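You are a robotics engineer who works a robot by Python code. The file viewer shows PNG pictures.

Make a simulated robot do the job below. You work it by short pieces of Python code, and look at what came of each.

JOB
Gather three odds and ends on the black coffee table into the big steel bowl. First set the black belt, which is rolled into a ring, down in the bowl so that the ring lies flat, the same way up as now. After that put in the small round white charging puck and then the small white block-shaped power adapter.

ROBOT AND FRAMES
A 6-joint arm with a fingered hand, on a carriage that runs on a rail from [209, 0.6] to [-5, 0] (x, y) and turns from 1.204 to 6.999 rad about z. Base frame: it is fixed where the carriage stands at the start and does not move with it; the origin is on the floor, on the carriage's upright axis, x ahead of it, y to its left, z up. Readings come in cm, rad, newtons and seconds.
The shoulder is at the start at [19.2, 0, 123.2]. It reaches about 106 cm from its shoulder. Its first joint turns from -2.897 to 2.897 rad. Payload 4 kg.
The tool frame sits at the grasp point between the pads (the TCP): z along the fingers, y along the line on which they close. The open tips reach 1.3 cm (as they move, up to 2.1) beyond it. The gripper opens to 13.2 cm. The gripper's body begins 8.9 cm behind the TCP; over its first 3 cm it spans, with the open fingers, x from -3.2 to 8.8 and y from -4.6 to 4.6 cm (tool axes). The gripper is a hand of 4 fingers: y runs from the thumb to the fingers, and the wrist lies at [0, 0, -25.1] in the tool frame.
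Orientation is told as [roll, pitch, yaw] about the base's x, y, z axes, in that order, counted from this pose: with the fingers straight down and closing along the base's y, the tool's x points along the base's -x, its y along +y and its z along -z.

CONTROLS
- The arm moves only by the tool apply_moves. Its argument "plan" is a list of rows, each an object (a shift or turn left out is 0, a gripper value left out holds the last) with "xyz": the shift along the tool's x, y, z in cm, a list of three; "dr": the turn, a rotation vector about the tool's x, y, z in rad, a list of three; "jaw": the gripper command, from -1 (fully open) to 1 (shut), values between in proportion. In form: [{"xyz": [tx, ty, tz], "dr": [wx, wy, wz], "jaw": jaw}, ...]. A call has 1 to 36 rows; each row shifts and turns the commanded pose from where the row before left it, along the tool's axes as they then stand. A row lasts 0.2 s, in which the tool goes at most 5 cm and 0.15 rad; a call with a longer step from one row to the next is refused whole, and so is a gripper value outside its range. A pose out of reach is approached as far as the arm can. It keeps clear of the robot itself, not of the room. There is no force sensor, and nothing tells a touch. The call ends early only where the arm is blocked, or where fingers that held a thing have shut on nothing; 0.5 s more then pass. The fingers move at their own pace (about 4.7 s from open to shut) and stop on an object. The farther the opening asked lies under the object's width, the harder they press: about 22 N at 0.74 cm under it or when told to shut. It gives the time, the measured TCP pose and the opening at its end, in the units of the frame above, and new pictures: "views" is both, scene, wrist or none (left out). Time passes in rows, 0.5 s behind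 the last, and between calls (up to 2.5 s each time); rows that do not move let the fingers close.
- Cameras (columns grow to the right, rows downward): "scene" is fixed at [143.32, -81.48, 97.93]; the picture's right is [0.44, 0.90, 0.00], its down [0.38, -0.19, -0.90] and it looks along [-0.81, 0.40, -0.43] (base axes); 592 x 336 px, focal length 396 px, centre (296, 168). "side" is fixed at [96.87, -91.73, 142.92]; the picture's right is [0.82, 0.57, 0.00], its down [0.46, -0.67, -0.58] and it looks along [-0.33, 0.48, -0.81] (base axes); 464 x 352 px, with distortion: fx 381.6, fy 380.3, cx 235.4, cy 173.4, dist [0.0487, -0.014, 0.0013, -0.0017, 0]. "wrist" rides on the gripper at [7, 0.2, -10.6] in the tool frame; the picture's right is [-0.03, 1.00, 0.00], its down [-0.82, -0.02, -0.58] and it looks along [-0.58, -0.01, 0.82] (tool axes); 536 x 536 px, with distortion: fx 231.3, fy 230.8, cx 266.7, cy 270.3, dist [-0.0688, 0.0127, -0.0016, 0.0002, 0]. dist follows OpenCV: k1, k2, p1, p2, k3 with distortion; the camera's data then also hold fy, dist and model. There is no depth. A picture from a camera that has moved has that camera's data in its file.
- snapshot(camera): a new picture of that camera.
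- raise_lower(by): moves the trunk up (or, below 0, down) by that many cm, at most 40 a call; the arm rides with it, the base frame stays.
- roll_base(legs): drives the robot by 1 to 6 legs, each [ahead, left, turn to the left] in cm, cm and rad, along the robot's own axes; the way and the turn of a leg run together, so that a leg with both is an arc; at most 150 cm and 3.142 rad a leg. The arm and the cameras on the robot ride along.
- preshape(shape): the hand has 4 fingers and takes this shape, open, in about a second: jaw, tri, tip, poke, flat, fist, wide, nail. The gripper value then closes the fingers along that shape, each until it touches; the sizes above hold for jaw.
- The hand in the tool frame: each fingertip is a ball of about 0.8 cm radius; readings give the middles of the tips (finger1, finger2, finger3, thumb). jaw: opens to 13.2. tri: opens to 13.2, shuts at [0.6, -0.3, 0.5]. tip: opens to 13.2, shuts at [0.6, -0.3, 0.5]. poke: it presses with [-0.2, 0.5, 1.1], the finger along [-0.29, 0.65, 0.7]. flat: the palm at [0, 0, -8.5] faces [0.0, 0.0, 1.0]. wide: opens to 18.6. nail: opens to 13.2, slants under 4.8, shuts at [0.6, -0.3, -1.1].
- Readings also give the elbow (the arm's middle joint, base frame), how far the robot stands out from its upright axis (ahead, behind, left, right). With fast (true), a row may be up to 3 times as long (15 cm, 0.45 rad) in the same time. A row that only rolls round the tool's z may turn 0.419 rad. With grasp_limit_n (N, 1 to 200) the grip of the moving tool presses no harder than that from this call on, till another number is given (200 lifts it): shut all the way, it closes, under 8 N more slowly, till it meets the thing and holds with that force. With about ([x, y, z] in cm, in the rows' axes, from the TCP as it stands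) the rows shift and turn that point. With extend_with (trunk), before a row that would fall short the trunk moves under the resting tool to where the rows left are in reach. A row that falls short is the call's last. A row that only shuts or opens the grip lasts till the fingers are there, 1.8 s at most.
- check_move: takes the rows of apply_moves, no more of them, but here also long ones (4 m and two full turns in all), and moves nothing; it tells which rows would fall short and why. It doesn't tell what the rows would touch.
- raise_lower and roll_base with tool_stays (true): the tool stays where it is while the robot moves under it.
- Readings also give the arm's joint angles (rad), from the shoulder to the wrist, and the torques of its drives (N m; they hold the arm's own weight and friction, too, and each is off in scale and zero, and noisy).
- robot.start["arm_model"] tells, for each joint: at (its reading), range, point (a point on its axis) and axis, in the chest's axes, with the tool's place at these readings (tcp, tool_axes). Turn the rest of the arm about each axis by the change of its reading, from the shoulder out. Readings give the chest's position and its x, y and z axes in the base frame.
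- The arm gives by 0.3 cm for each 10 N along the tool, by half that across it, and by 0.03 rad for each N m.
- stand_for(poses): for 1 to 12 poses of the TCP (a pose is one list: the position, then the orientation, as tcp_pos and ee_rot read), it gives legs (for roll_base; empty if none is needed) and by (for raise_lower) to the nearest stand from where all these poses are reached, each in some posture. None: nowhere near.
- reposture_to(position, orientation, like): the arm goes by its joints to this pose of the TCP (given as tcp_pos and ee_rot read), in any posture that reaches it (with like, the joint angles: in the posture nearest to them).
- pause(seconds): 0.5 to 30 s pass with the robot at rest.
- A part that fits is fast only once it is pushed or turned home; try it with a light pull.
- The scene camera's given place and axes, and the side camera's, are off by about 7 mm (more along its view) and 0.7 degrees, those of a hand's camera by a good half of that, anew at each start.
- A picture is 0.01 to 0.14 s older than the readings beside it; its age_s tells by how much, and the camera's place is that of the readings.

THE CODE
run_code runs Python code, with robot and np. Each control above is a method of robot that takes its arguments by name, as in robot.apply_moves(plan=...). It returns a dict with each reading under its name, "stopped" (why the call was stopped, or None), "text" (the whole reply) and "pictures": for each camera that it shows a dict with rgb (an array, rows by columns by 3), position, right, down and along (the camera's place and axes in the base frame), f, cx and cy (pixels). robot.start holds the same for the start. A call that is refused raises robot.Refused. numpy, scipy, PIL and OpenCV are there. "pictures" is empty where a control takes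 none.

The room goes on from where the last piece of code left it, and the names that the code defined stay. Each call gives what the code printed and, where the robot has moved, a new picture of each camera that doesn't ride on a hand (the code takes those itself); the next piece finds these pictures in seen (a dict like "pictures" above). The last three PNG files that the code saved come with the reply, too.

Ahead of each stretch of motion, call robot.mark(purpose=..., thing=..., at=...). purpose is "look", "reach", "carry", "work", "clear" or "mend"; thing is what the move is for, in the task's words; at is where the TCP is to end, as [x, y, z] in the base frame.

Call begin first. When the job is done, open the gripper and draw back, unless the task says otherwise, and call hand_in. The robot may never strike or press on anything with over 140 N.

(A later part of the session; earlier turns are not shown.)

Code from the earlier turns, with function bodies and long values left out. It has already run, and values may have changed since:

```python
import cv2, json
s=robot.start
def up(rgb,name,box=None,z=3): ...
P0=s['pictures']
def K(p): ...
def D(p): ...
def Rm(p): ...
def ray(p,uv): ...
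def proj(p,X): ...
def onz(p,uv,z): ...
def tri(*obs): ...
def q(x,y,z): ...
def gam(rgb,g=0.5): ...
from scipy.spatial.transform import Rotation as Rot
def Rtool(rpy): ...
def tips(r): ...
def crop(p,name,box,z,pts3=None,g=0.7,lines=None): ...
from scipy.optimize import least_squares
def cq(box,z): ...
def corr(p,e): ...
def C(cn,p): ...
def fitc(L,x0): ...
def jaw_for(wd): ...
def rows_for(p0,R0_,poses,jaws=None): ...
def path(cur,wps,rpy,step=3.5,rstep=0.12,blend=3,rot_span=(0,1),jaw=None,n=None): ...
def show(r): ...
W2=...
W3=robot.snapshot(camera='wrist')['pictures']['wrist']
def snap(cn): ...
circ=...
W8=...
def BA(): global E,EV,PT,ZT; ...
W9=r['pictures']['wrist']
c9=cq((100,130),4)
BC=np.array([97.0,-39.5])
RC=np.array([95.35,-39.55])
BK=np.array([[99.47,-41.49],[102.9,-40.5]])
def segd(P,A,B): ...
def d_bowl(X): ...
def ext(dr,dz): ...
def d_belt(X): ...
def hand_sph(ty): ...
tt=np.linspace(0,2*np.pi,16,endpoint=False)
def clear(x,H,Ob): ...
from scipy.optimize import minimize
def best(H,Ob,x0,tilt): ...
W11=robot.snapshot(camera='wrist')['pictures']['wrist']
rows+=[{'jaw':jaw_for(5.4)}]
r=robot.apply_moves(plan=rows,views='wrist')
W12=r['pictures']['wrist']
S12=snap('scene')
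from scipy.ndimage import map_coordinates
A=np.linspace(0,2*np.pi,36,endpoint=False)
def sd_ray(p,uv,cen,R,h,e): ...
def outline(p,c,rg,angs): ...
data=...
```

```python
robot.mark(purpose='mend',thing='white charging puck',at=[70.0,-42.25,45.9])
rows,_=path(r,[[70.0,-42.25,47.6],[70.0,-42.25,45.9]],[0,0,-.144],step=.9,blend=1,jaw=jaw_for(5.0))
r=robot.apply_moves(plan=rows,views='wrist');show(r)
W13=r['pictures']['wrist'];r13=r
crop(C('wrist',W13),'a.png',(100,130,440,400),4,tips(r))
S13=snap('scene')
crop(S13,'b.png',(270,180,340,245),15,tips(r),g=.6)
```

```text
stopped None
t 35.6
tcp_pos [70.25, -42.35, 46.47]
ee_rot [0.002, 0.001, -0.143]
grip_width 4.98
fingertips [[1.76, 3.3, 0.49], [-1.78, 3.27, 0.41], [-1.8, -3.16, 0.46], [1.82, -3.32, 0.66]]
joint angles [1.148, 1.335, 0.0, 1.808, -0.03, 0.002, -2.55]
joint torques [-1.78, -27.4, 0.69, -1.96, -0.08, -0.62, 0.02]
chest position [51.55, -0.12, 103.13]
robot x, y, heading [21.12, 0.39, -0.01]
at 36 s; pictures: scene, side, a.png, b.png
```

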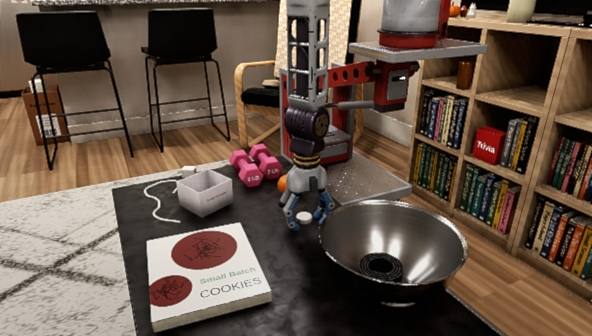

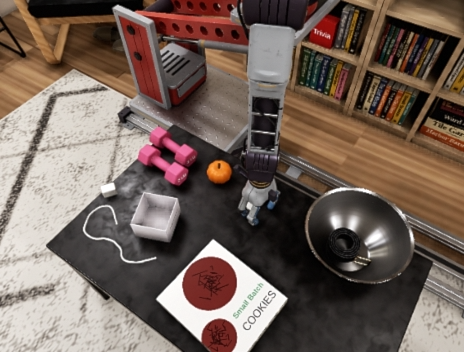

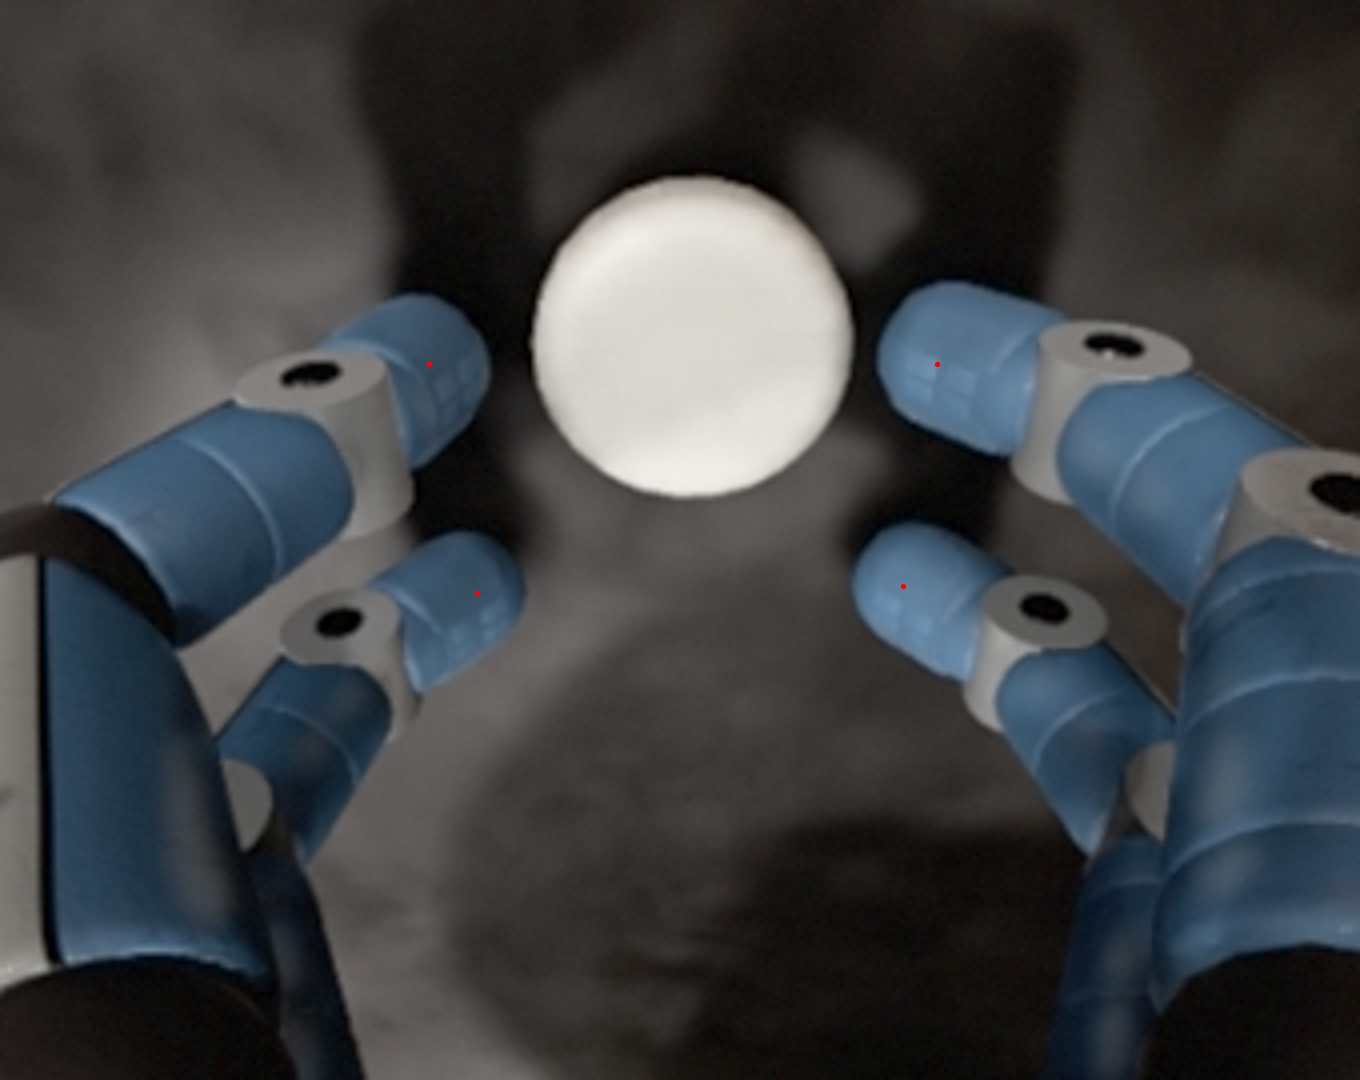

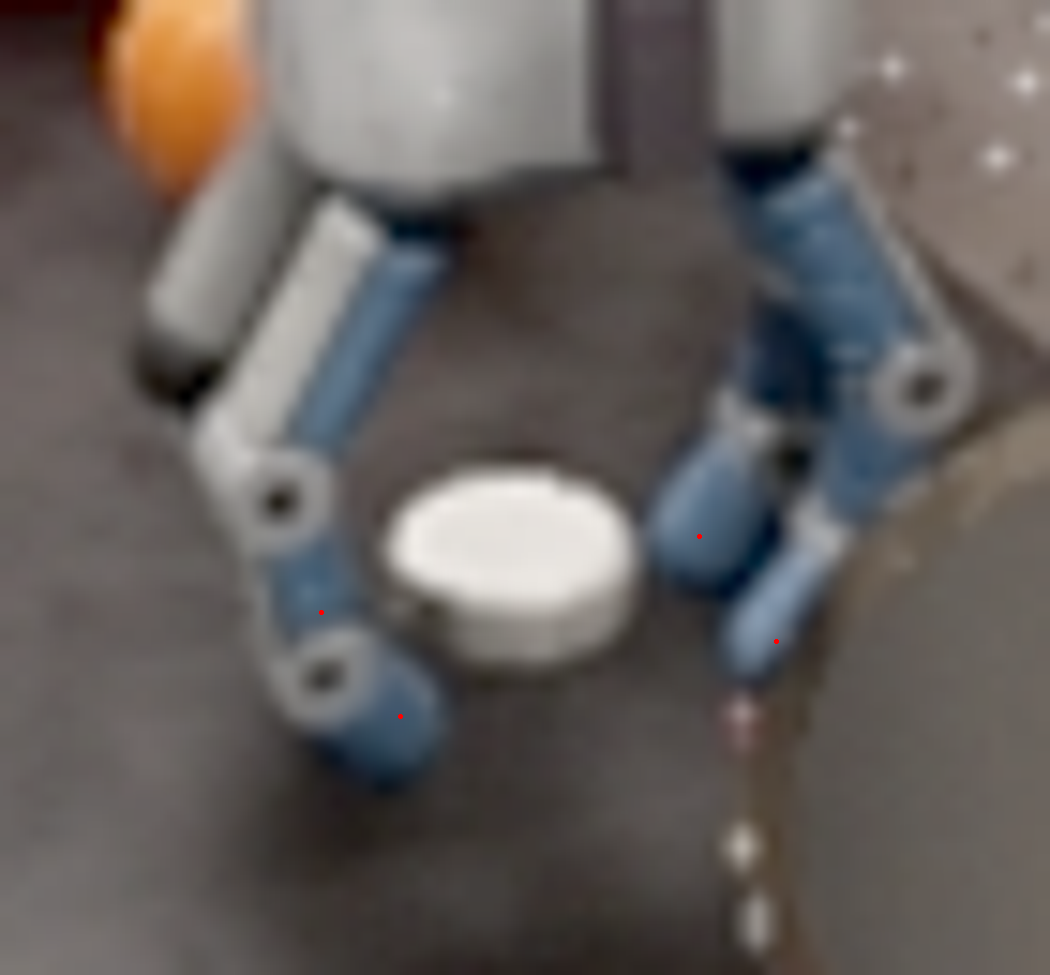

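```python
def puck_tool(r,c,rg,angs=A):
    Wp=r['pictures']['wrist'];p=C('wrist',Wp);uv=outline(Wp,c,rg,angs)
    o=least_squares(lambda x:sd_ray(p,uv,x,1.97,1.45,.4)+.2,[68.2,-42,45.8],loss='soft_l1',f_scale=.3)
    return o.x.round(2),(Rtool(r['ee_rot']).T@(o.x-r['tcp_pos'])).round(2),np.sqrt(np.mean(o.fun**2)).round(2)
print(puck_tool(r13,c9(693,337),40))
j=jaw_for(5.0)
r=robot.apply_moves(plan=[{'xyz':[0,0,-.4],'jaw':j},{'xyz':[.3,0,-.28],'jaw':j}],views='wrist');show(r)
g=r['pictures']['wrist']['rgb'].min(2)>150
n_,lab,st,cen=cv2.connectedComponentsWithStats(g.astype(np.uint8));k=lab[216,273]
pt=puck_tool(r,cen[k],np.sqrt(st[k,4]/np.pi));print(pt)
if abs(pt[1][0]-1.8)<.25 and abs(pt[1][1])<.4:
    r=robot.apply_moves(plan=[{'jaw':1}],views='wrist',grasp_limit_n=8);show(r)
W14=r['pictures']['wrist'];r14=r
crop(C('wrist',W14),'a.png',(100,130,440,400),4,tips(r))
crop(snap('scene'),'b.png',(270,180,340,245),15,tips(r),g=.6)
```

```text
(array([ 68.23, -41.94,  45.94]), array([2.06, 0.11, 0.53]), np.float64(0.22))
stopped None
t 36.5
tcp_pos [69.98, -42.35, 46.57]
ee_rot [0.0, -0.001, -0.145]
grip_width 5.04
fingertips [[1.76, 3.3, 0.49], [-1.78, 3.27, 0.41], [-1.73, -3.4, 0.55], [1.84, -3.24, 0.48]]
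joint angles [1.155, 1.328, 0.0, 1.82, -0.037, -0.007, -2.552]
joint torques [-0.7, -36.7, 0.7, -1.05, 0.08, 0.1, -0.01]
chest position [51.58, -0.15, 103.11]
robot x, y, heading [21.12, 0.39, -0.01]
(array([ 68.34, -41.95,  46.  ]), array([1.68, 0.16, 0.57]), np.float64(0.19))
stopped None
t 39.0
tcp_pos [69.99, -42.35, 46.57]
ee_rot [0.0, -0.001, -0.145]
grip_width 2.39
fingertips [[1.76, 2.27, 0.59], [-1.83, 0.5, 0.51], [-1.78, -0.56, 0.4], [1.77, -2.52, 0.55]]
joint angles [1.155, 1.328, 0.0, 1.82, -0.035, -0.007, -2.552]
joint torques [-0.32, -35.99, 0.79, -1.16, -0.04, -0.02, 0.01]
chest position [51.58, -0.15, 103.11]
robot x, y, heading [21.12, 0.39, -0.01]
at 39 s; pictures: scene, side, a.png, b.png
```

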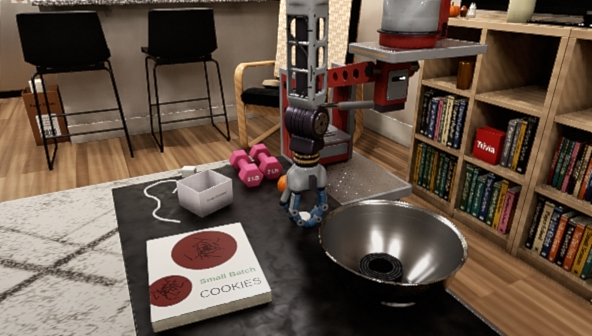

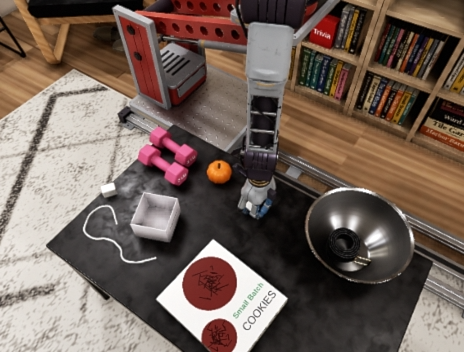

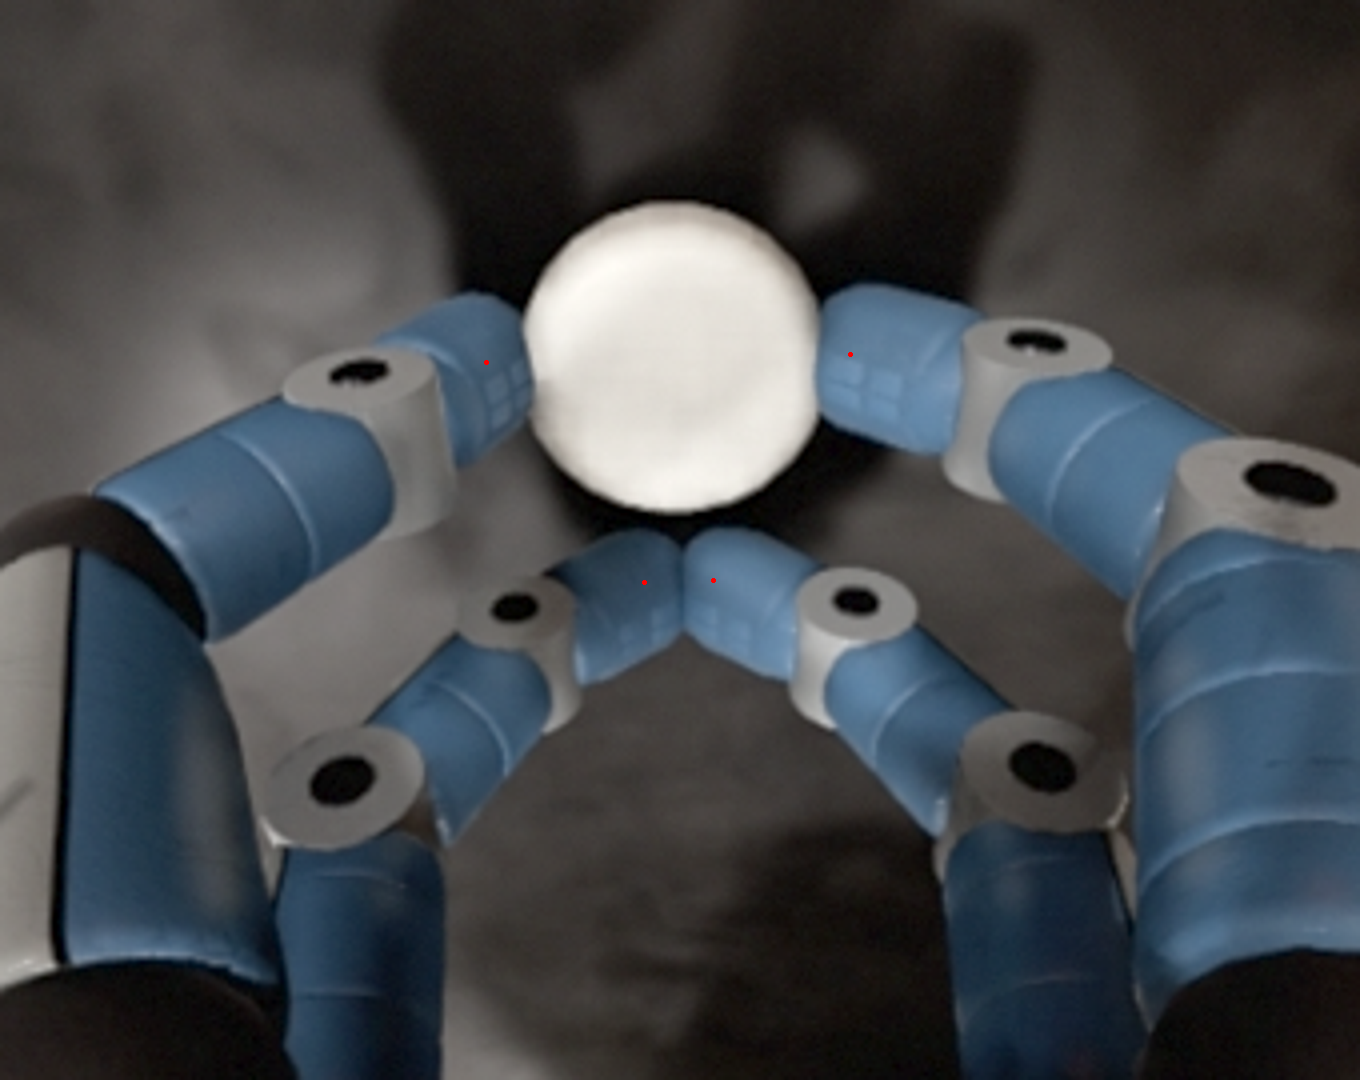

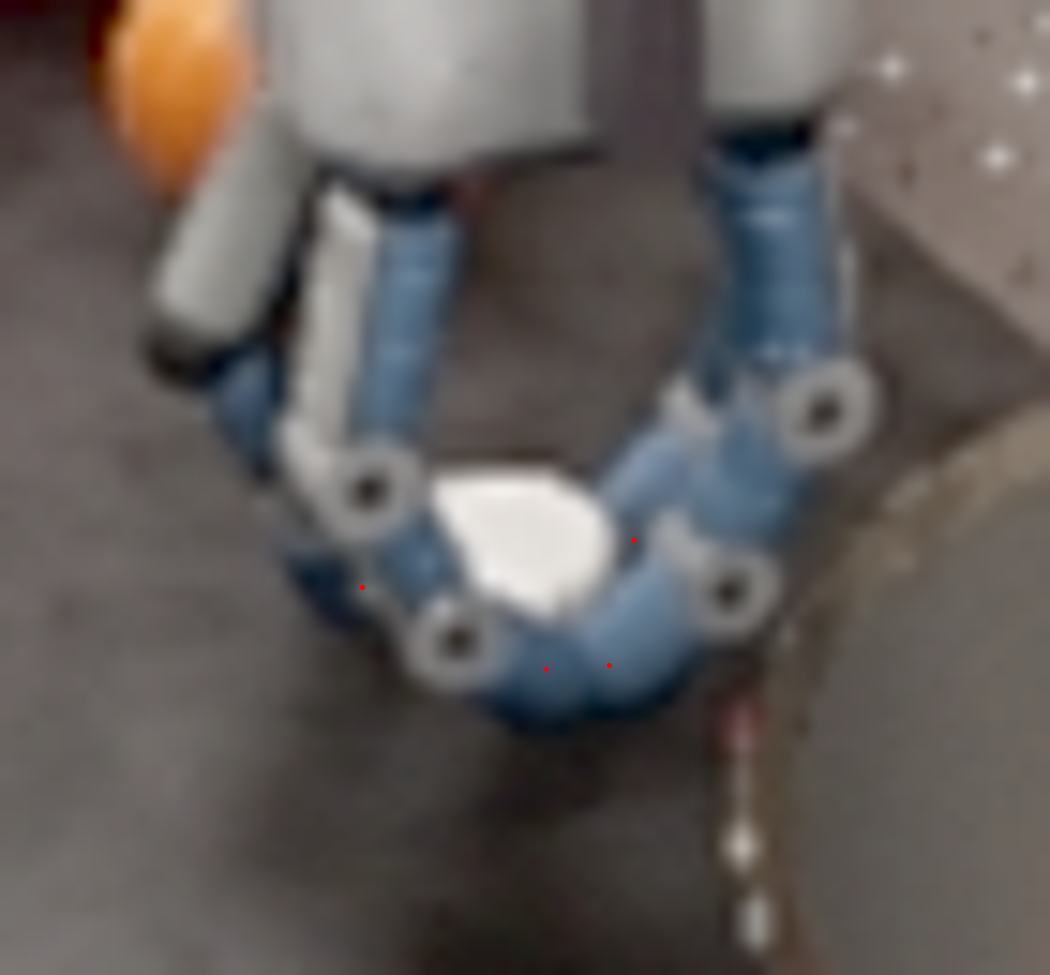

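```python
robot.mark(purpose='carry',thing='white charging puck',at=[98.2,-35.3,50.7])
r=robot.apply_moves(plan=[{'xyz':[0,0,-d],'jaw':1} for d in(.4,.7,.8,.6)],views='wrist');show(r)
W15=r['pictures']['wrist'];r15=r
crop(C('wrist',W15),'a.png',(100,130,440,400),4,tips(r))
crop(snap('scene'),'b.png',(270,170,340,235),15,tips(r),g=.6)
```

```text
stopped None
t 40.1
tcp_pos [70.0, -42.29, 49.37]
ee_rot [0.0, -0.001, -0.145]
grip_width 2.33
fingertips [[1.76, 2.27, 0.59], [-1.83, 0.5, 0.51], [-1.78, -0.56, 0.4], [1.77, -2.52, 0.55]]
joint angles [1.155, 1.267, 0.0, 1.866, -0.044, 0.009, -2.543]
joint torques [-0.41, -35.17, 0.78, -1.47, 0.09, 0.18, -0.01]
chest position [51.57, -0.15, 103.11]
robot x, y, heading [21.12, 0.39, -0.01]
at 40 s; pictures: scene, side, a.png, b.png
```

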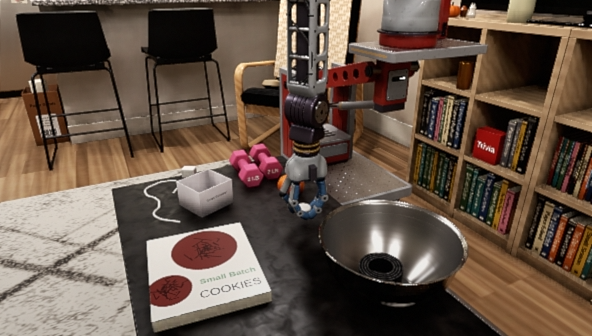

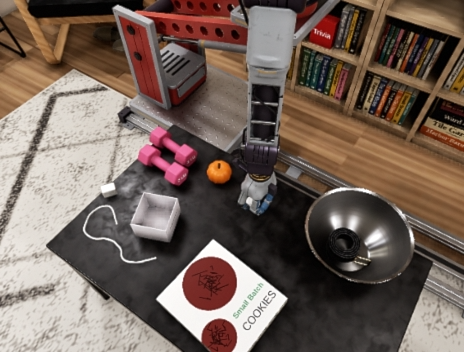

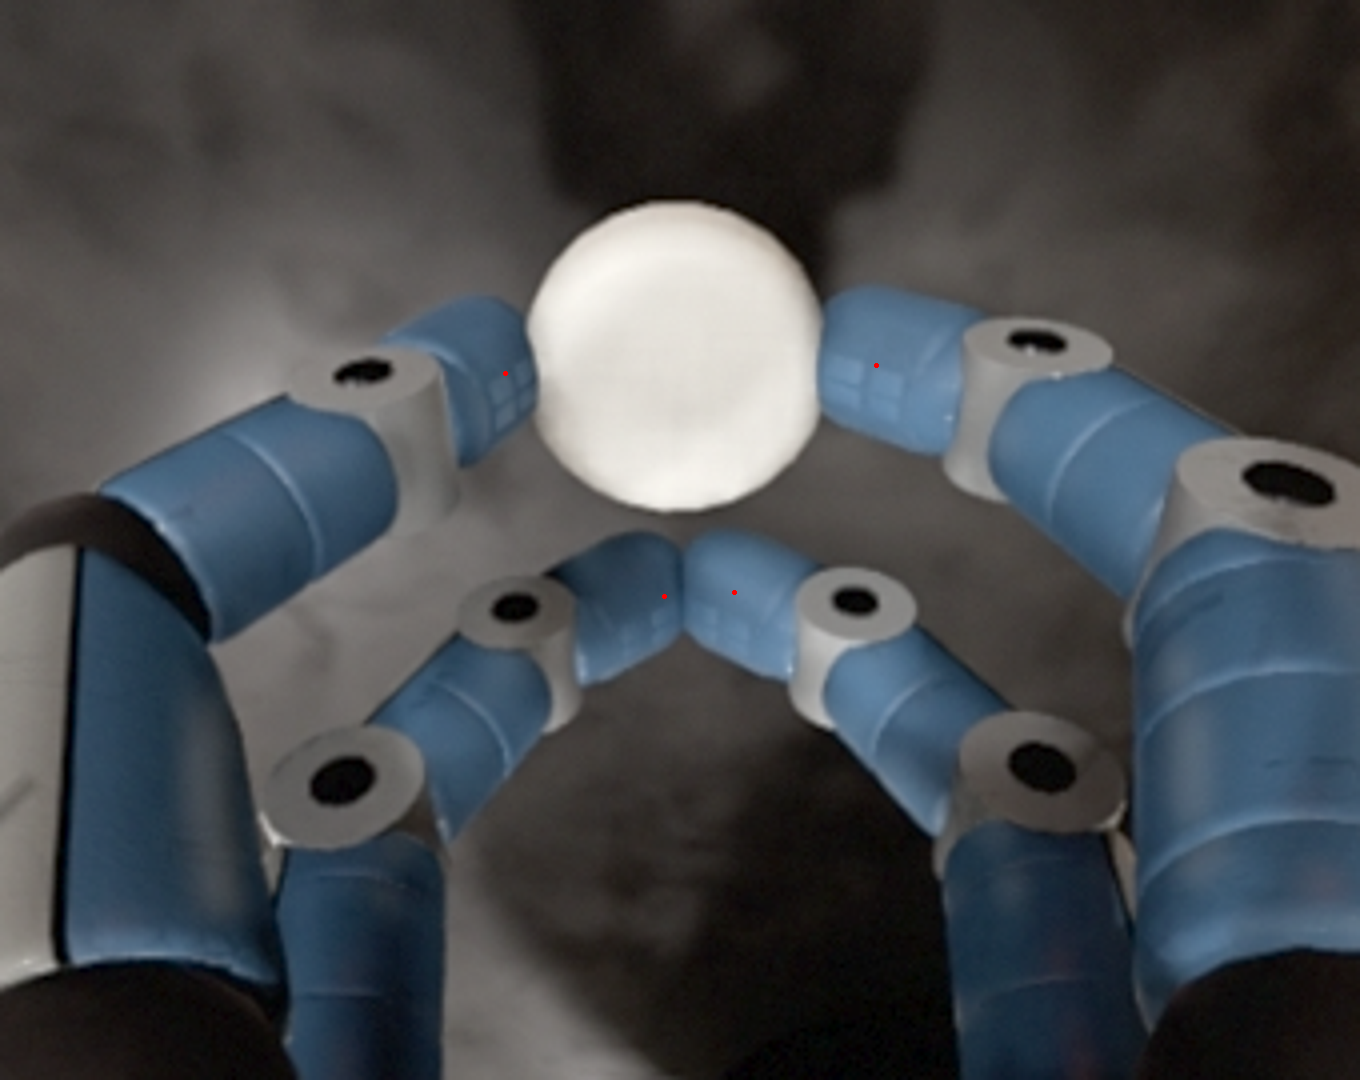

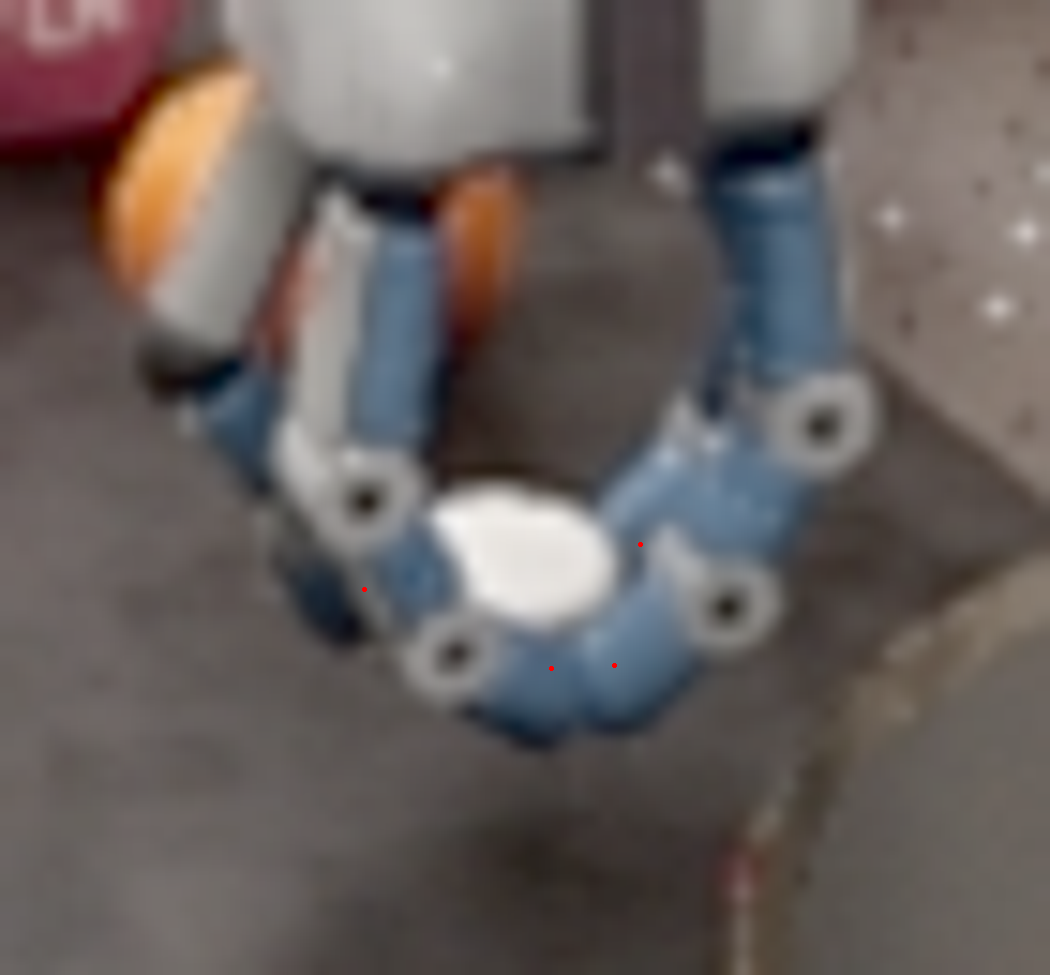

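```python
def hand_sph(t1,t2):
    o=[]
    for sx,ty in((-1.8,t2),(1.8,t1)):
        for sy in(-1,1):
            J=np.array([[sx,sy*ty,.5,.87],[sx,sy*(ty+1.55),-.85,1.1],[sx,sy*(3.3+.68*ty),-4.1,1.25],[sx,sy*3,-8.9,1.3]])
            for i in range(3): o+=[J[i]+(J[i+1]-J[i])*t for t in(0,.33,.67)]
    o+=[[7,0,-10.6,2.3],[-3,0,-10.6,2.3],[0,2.5,-11,3.2],[0,-2.5,-11,3.2]]
    return np.array(o)
H=np.r_[hand_sph(3.1,3.1),hand_sph(2.4,.55)]
puckP=np.array([[1.75+1.95*np.cos(t),1.95*np.sin(t),z] for t in tt for z in(-.1,1.25)])
for an in(.55,-1.0):
  for flip in(0,1):
    for tilt in(0.001,.3,.5,.7):
        u=np.array([np.cos(an),np.sin(an)])
        x,cl,rr=best(H,puckP,np.r_[BC+(4 if flip else 6.5)*u,51,an-np.pi*flip,0],tilt)
        pc=x[:3]+Rtool([0,x[4],x[3]])@[1.75,0,.57]
        print(an,flip,tilt,x,cl,'puck',pc.round(2),np.linalg.norm(pc[:2]-BC).round(2),np.linalg.norm(pc[:2]-RC).round(2))
```

```text
0.55 0 0.001 [101.45 -36.03  50.75   0.66   0.  ] [0.25 0.37 2.57 0.3 ] puck [100.07 -37.1   50.18] 3.89 5.31
0.55 0 0.3 [103.27 -33.92  52.31   1.15   0.14] [-2.94  2.92  1.2   3.  ] puck [102.53 -35.57  51.99] 6.78 8.21
0.55 0 0.5 [100.25 -36.63  50.27   0.63   0.32] [0.25 0.3  3.51 0.3 ] puck [ 98.76 -37.71  50.28] 2.51 3.88
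0.55 0 0.7 [100.25 -36.63  50.27   0.63   0.32] [0.25 0.3  3.51 0.3 ] puck [ 98.76 -37.71  50.28] 2.51 3.88
0.55 1 0.001 [100.41 -37.41  51.07  -2.59  -0.  ] [1.56 0.3  1.29 1.17] puck [101.9  -36.49  50.5 ] 5.75 7.23
0.55 1 0.3 [100.24 -36.57  50.32  -2.52  -0.3 ] [0.25 0.3  0.34 0.87] puck [101.46 -35.69  49.26] 5.86 7.23
0.55 1 0.5 [ 9.955e+01 -3.868e+01  5.097e+01 -3.190e+00  6.000e-02] [1.9  0.3  2.44 0.42] puck [101.33 -38.77  50.51] 4.39 6.03
0.55 1 0.7 [ 90.03 -50.    55.    -2.82   0.15] [-6.71  5.98 -2.03  6.53] puck [ 91.75 -49.43  54.7 ] 11.23 10.51
-1.0 0 0.001 [ 98.18 -44.81  50.87  -1.39   0.  ] [0.35 0.3  2.81 0.32] puck [ 97.87 -43.09  50.3 ] 3.69 4.34
-1.0 0 0.3 [ 98.89 -43.82  50.52  -1.13   0.3 ] [0.25 0.3  3.38 0.32] puck [ 98.1  -42.16  50.49] 2.88 3.79
-1.0 0 0.5 [ 98.82 -43.8   50.47  -1.16   0.33] [0.25 0.3  3.41 0.3 ] puck [ 98.09 -42.11  50.5 ] 2.83 3.75
-1.0 0 0.7 [ 98.82 -43.8   50.47  -1.16   0.33] [0.25 0.3  3.41 0.3 ] puck [ 98.09 -42.11  50.5 ] 2.83 3.75
-1.0 1 0.001 [ 99.16 -42.87  50.87  -4.14  -0.  ] [1.46 0.3  1.17 0.69] puck [100.11 -44.34  50.3 ] 5.75 6.75
-1.0 1 0.3 [ 99.22 -43.31  50.32  -4.08  -0.3 ] [0.25 0.3  0.3  0.55] puck [100.11 -44.52  49.26] 5.91 6.88
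-1.0 1 0.5 [ 99.57 -37.17  50.87  -4.04  -0.  ] [0.67 0.3  2.73 0.38] puck [100.66 -38.54  50.3 ] 3.78 5.41
-1.0 1 0.7 [101.31 -35.65  51.52  -3.96  -0.21] [-1.42  0.69  1.09  1.55] puck [102.4  -36.81  50.6 ] 6.03 7.56
at 40 s; pictures: none, as the robot has not moved
```

```python
def best2(H,Ob,x0,yaw,tilt):
    R=Rtool([0,tilt,yaw])
    def con(x):
        X=x+H[:,:3]@R.T;Y=x+Ob@R.T
        return np.r_[d_bowl(X)-H[:,3]-.25,d_belt(X)-H[:,3]-.3,d_bowl(Y)-.1,d_belt(Y)-.3]
    o=minimize(lambda x:x[2],x0,constraints={'type':'ineq','fun':con},bounds=[(x0[0]-2,x0[0]+2),(x0[1]-2,x0[1]+2),(46,53)],method='SLSQP')
    return o.x.round(2),clear(np.r_[o.x,yaw,tilt],H,Ob).round(2)
for yaw in(-2.1,-2.3,-2.5):
    for tilt in(-.3,-.45,-.6):
        x,cl=best2(H,puckP,np.array([100,-36.2,51]),yaw,tilt);pc=x+Rtool([0,tilt,yaw])@[1.75,0,.57]
        print(yaw,tilt,x,cl,pc.round(2),np.linalg.norm(pc[:2]-BC).round(2))
rows,ps=path(r,[[70,-42.3,63.5],[99.9,-36.6,63.5],[99.9,-36.6,54]],[0,-.35,-2.45],blend=7,jaw=1,rot_span=(.05,.97),step=3,rstep=.125)
print(len(rows),max(np.linalg.norm(x['dr']) for x in rows),robot.check_move(plan=rows+[{'xyz':(ps[-1][1].T@[0,0,-4]).tolist()}])['text'])
am=s['arm_model'];JI=[0,1,3,4,5,6]
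def fk(qq):
    p=np.array(am['tcp'],float);R=np.array(am['tool_axes'],float).T
    for i in JI[::-1]:
        Q=Rot.from_rotvec(np.array(am['axis'][i])*(qq[i]-am['at'][i])).as_matrix();o=np.array(am['point'][i]);p=o+Q@(p-o);R=Q@R
    return p,R
def ikpath(r,ps):
    qq=np.array(r['joint angles'],float);out=[]
    for pp,R in ps:
        q0=qq.copy()
        def f(x):
            p,Rr=fk(x);return np.r_[p+r['chest position']-pp,30*Rot.from_matrix(Rr.T@R).as_rotvec(),.05*(x-q0)]
        qq=least_squares(f,qq).x;out.append(qq)
    return np.array(out)
for (pp,R),qq in zip(ps,ikpath(r,ps)):
    X=pp+H[:,:3]@R.T;rr=np.linalg.norm(X[:,:2]-BC,axis=1)
    print(pp.round(1),(np.hypot(rr-12.6,X[:,2]-57.1)-H[:,3]-.7).min().round(1),qq[JI].round(2))
```

```text
-2.1 -0.3 [ 99.64 -36.02  50.32] [0.25 0.3  0.34 0.64] [100.4  -34.72  49.26] 5.86
-2.1 -0.45 [ 98.31 -37.69  53.  ] [0.32 1.71 3.69 1.67] [ 98.98 -36.54  51.73] 3.56
-2.1 -0.6 [ 98.   -36.38  53.  ] [0.79 1.81 3.01 1.84] [ 98.57 -35.41  51.54] 4.38
-2.3 -0.3 [100.   -36.2   50.32] [0.35 0.3  0.26 0.89] [101.   -35.08  49.26] 5.96
-2.3 -0.45 [ 99.75 -36.32  50.72] [0.25 0.98 0.7  0.63] [100.63 -35.33  49.45] 5.53
-2.3 -0.6 [ 98.  -38.2  53. ] [-0.69  1.5   4.2   1.04] [ 98.75 -37.36  51.54] 2.76
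-2.5 -0.3 [100.16 -36.49  50.32] [0.25 0.3  0.34 0.84] [101.36 -35.59  49.26] 5.86
-2.5 -0.45 [100.32 -37.12  50.7 ] [0.33 0.56 0.78 0.68] [101.38 -36.33  49.43] 5.41
-2.5 -0.6 [ 98.   -36.63  53.  ] [0.25 1.72 3.26 1.7 ] [ 98.9  -35.96  51.54] 4.02
23 0.12066461348954392 would fall short: row 10 (row 10: the arm can't take that pose from this posture; short by 1.9 cm and 0.105 rad; another posture of the arm reaches the last pose; with extend_with the robot looks for a place from which the rows are in reach)
fingertips at the last pose, as now bent (base frame): [[102.4, -37.3, 48.6], [98.7, -38.1, 49.9], [98.0, -37.2, 50.0], [99.4, -33.6, 48.7]]
[ 70.  -42.3  50.2] 9.2 [ 1.16  1.25  1.88  0.06  0.01 -2.65]
[ 70.  -42.3  51.7] 9.8 [ 1.16  1.21  1.91  0.04  0.02 -2.62]
[ 70.  -42.3  54.1] 9.5 [ 1.17  1.15  1.95  0.53  0.03 -3.01]
[ 70.  -42.3  56.4] 9.2 [ 1.17  1.1   2.    0.85  0.03 -3.22]
[ 70.2 -42.3  58.7] 8.9 [ 1.17  1.04  2.04  1.02  0.04 -3.26]
[ 71.1 -42.1  60.9] 8.6 [ 1.16  0.99  2.07  1.07  0.04 -3.18]
[ 72.7 -41.8  62.5] 7.9 [ 1.12  0.95  2.09  1.1   0.04 -3.05]
[ 74.9 -41.4  63.3] 6.9 [ 1.07  0.93  2.1   1.22  0.02 -3.01]
[ 77.2 -40.9  63.5] 5.6 [ 1.01  0.93  2.09  1.84  0.01 -3.45]
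[ 79.5 -40.5  63.5] 4.7 [ 0.96  0.93  2.07  4.19  0.02 -5.63]
[ 81.8 -40.1  63.5] 4.1 [ 0.9   0.94  2.05  4.6   0.05 -5.86]
[ 84.1 -39.6  63.5] 4.2 [ 0.84  0.95  2.02  4.84  0.09 -5.92]
[ 86.4 -39.2  63.5] 4.0 [ 0.78  0.96  1.99  5.03  0.13 -5.95]
[ 88.7 -38.7  63.5] 4.0 [ 0.73  0.97  1.94  5.2   0.18 -5.94]
[ 91.  -38.3  63.5] 4.8 [ 0.68  0.99  1.88  5.33  0.24 -5.92]
[ 93.3 -37.9  63.5] 5.8 [ 0.63  1.01  1.82  5.45  0.32 -5.88]
[ 95.6 -37.4  63.3] 6.5 [ 0.59  1.04  1.74  5.55  0.4  -5.83]
[ 97.8 -37.   62.6] 6.4 [ 0.55  1.08  1.64  5.62  0.48 -5.76]
[ 99.4 -36.7  61. ] 4.7 [ 0.53  1.14  1.55  5.68  0.56 -5.68]
[ 99.9 -36.6  58.7] 3.3 [ 0.52  1.21  1.46  5.71  0.61 -5.59]
[ 99.9 -36.6  56.3] 2.3 [ 0.51  1.28  1.38  5.74  0.67 -5.5 ]
[ 99.9 -36.6  54.8] 1.5 [ 0.51  1.32  1.34  5.75  0.68 -5.47]
[ 99.9 -36.6  54. ] 1.4 [ 0.51  1.34  1.33  5.75  0.68 -5.47]
at 40 s; pictures: scene, side
```

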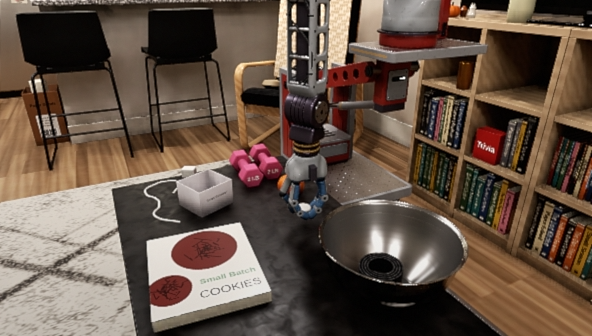

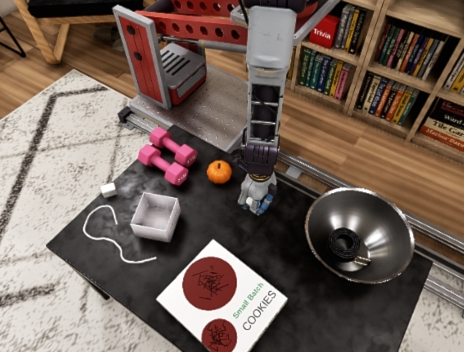

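```python
def path2(cur,wps,rpy,step=3.2,rstep=0.13,blend=7,rot_span=(0,1),tilt_span=(0,1),jaw=None,n=None):
    e0=np.array(cur['ee_rot'],float);e1=np.array(rpy,float)
    if e0[2]>1.5: e0[2]-=2*np.pi
    _,ps=path(cur,wps,rpy,step,rstep,blend,rot_span,jaw,n);n=len(ps)
    wv=np.minimum(1,np.minimum((np.arange(n)+1)/3,(n-np.arange(n))/3));u=np.cumsum(wv)/wv.sum()
    fr=lambda t,sp:np.clip((t-sp[0])/(sp[1]-sp[0]),0,1)
    ps=[(pp,Rtool(e0+(e1-e0)*[fr(t,tilt_span),fr(t,tilt_span),fr(t,rot_span)])) for (pp,_),t in zip(ps,u)]
    return rows_for(cur['tcp_pos'],Rtool(cur['ee_rot']),ps,[jaw]*n),ps
def vet(r,rows,ps,extra=[]):
    Q=ikpath(r,ps);dq=abs(np.diff(np.r_[[r['joint angles']],Q],axis=0)).max(0)[JI]
    rim=min((np.hypot(np.linalg.norm((pp+H[:,:3]@R.T)[:,:2]-BC,axis=1)-12.6,(pp+H[:,:3]@R.T)[:,2]-57.1)-H[:,3]-.7).min() for pp,R in ps)
    mr=max(np.linalg.norm(x['dr']) for x in rows);ck=robot.check_move(plan=rows+extra)['text']
    print(len(rows),'rows, max turn',round(mr,3),'joint steps',dq.round(2),'end',Q[-1][JI].round(2),'rim gap',round(rim,1),ck)
    return 'every row is in reach' in ck and mr<.15 and rim>.8 and dq.max()<.6
robot.mark(purpose='carry',thing='white charging puck',at=[100.05,-36.38,50.4])
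rows,ps=path2(r,[[70,-42.3,63],[100,-36.4,63],[100,-36.4,53.5]],[0,-.3,-2.4],jaw=1,rot_span=(.02,.93),tilt_span=(.62,1),rstep=.128)
if vet(r,rows,ps,[{'xyz':(ps[-1][1].T@[0,0,-3.5]).tolist()}]):
    r=robot.apply_moves(plan=rows,views='wrist');show(r)
    W16=r['pictures']['wrist'];r16=r
    crop(C('wrist',W16),'a.png',(0,0,536,440),3,lines=[circ(BC,5.45,45.2),circ(RC,4.3,49.15),np.c_[BK,[49.25,49.25]]])
    crop(snap('scene'),'b.png',(305,150,485,325),6,tips(r),g=.55)
    crop(snap('side'),'c.png',(295,150,435,295),7,tips(r),g=.55)
```

```text
22 rows, max turn 0.13 joint steps [0.05 0.07 0.08 0.11 0.06 0.28] end [ 0.53  1.33  1.36 -0.51  0.61  0.75] rim gap 1.5 every row is in reach
fingertips at the last pose, as now bent (base frame): [[102.6, -37.0, 48.7], [98.9, -38.0, 49.8], [98.1, -37.1, 49.9], [99.4, -33.4, 48.7]]
stopped None
t 45.0
tcp_pos [99.72, -36.44, 53.22]
ee_rot [0.003, -0.299, -2.401]
grip_width 2.34
fingertips [[1.76, 2.27, 0.59], [-1.83, 0.5, 0.51], [-1.78, -0.56, 0.4], [1.77, -2.52, 0.55]]
joint angles [0.522, 1.326, 0.0, 1.365, -0.52, 0.604, 0.756]
joint torques [0.0, -42.52, 0.9, -5.59, -0.36, 0.28, 0.0]
chest position [51.58, -0.15, 103.11]
robot x, y, heading [21.12, 0.39, -0.01]
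at 45 s; pictures: scene, side, a.png, b.png, c.png
```

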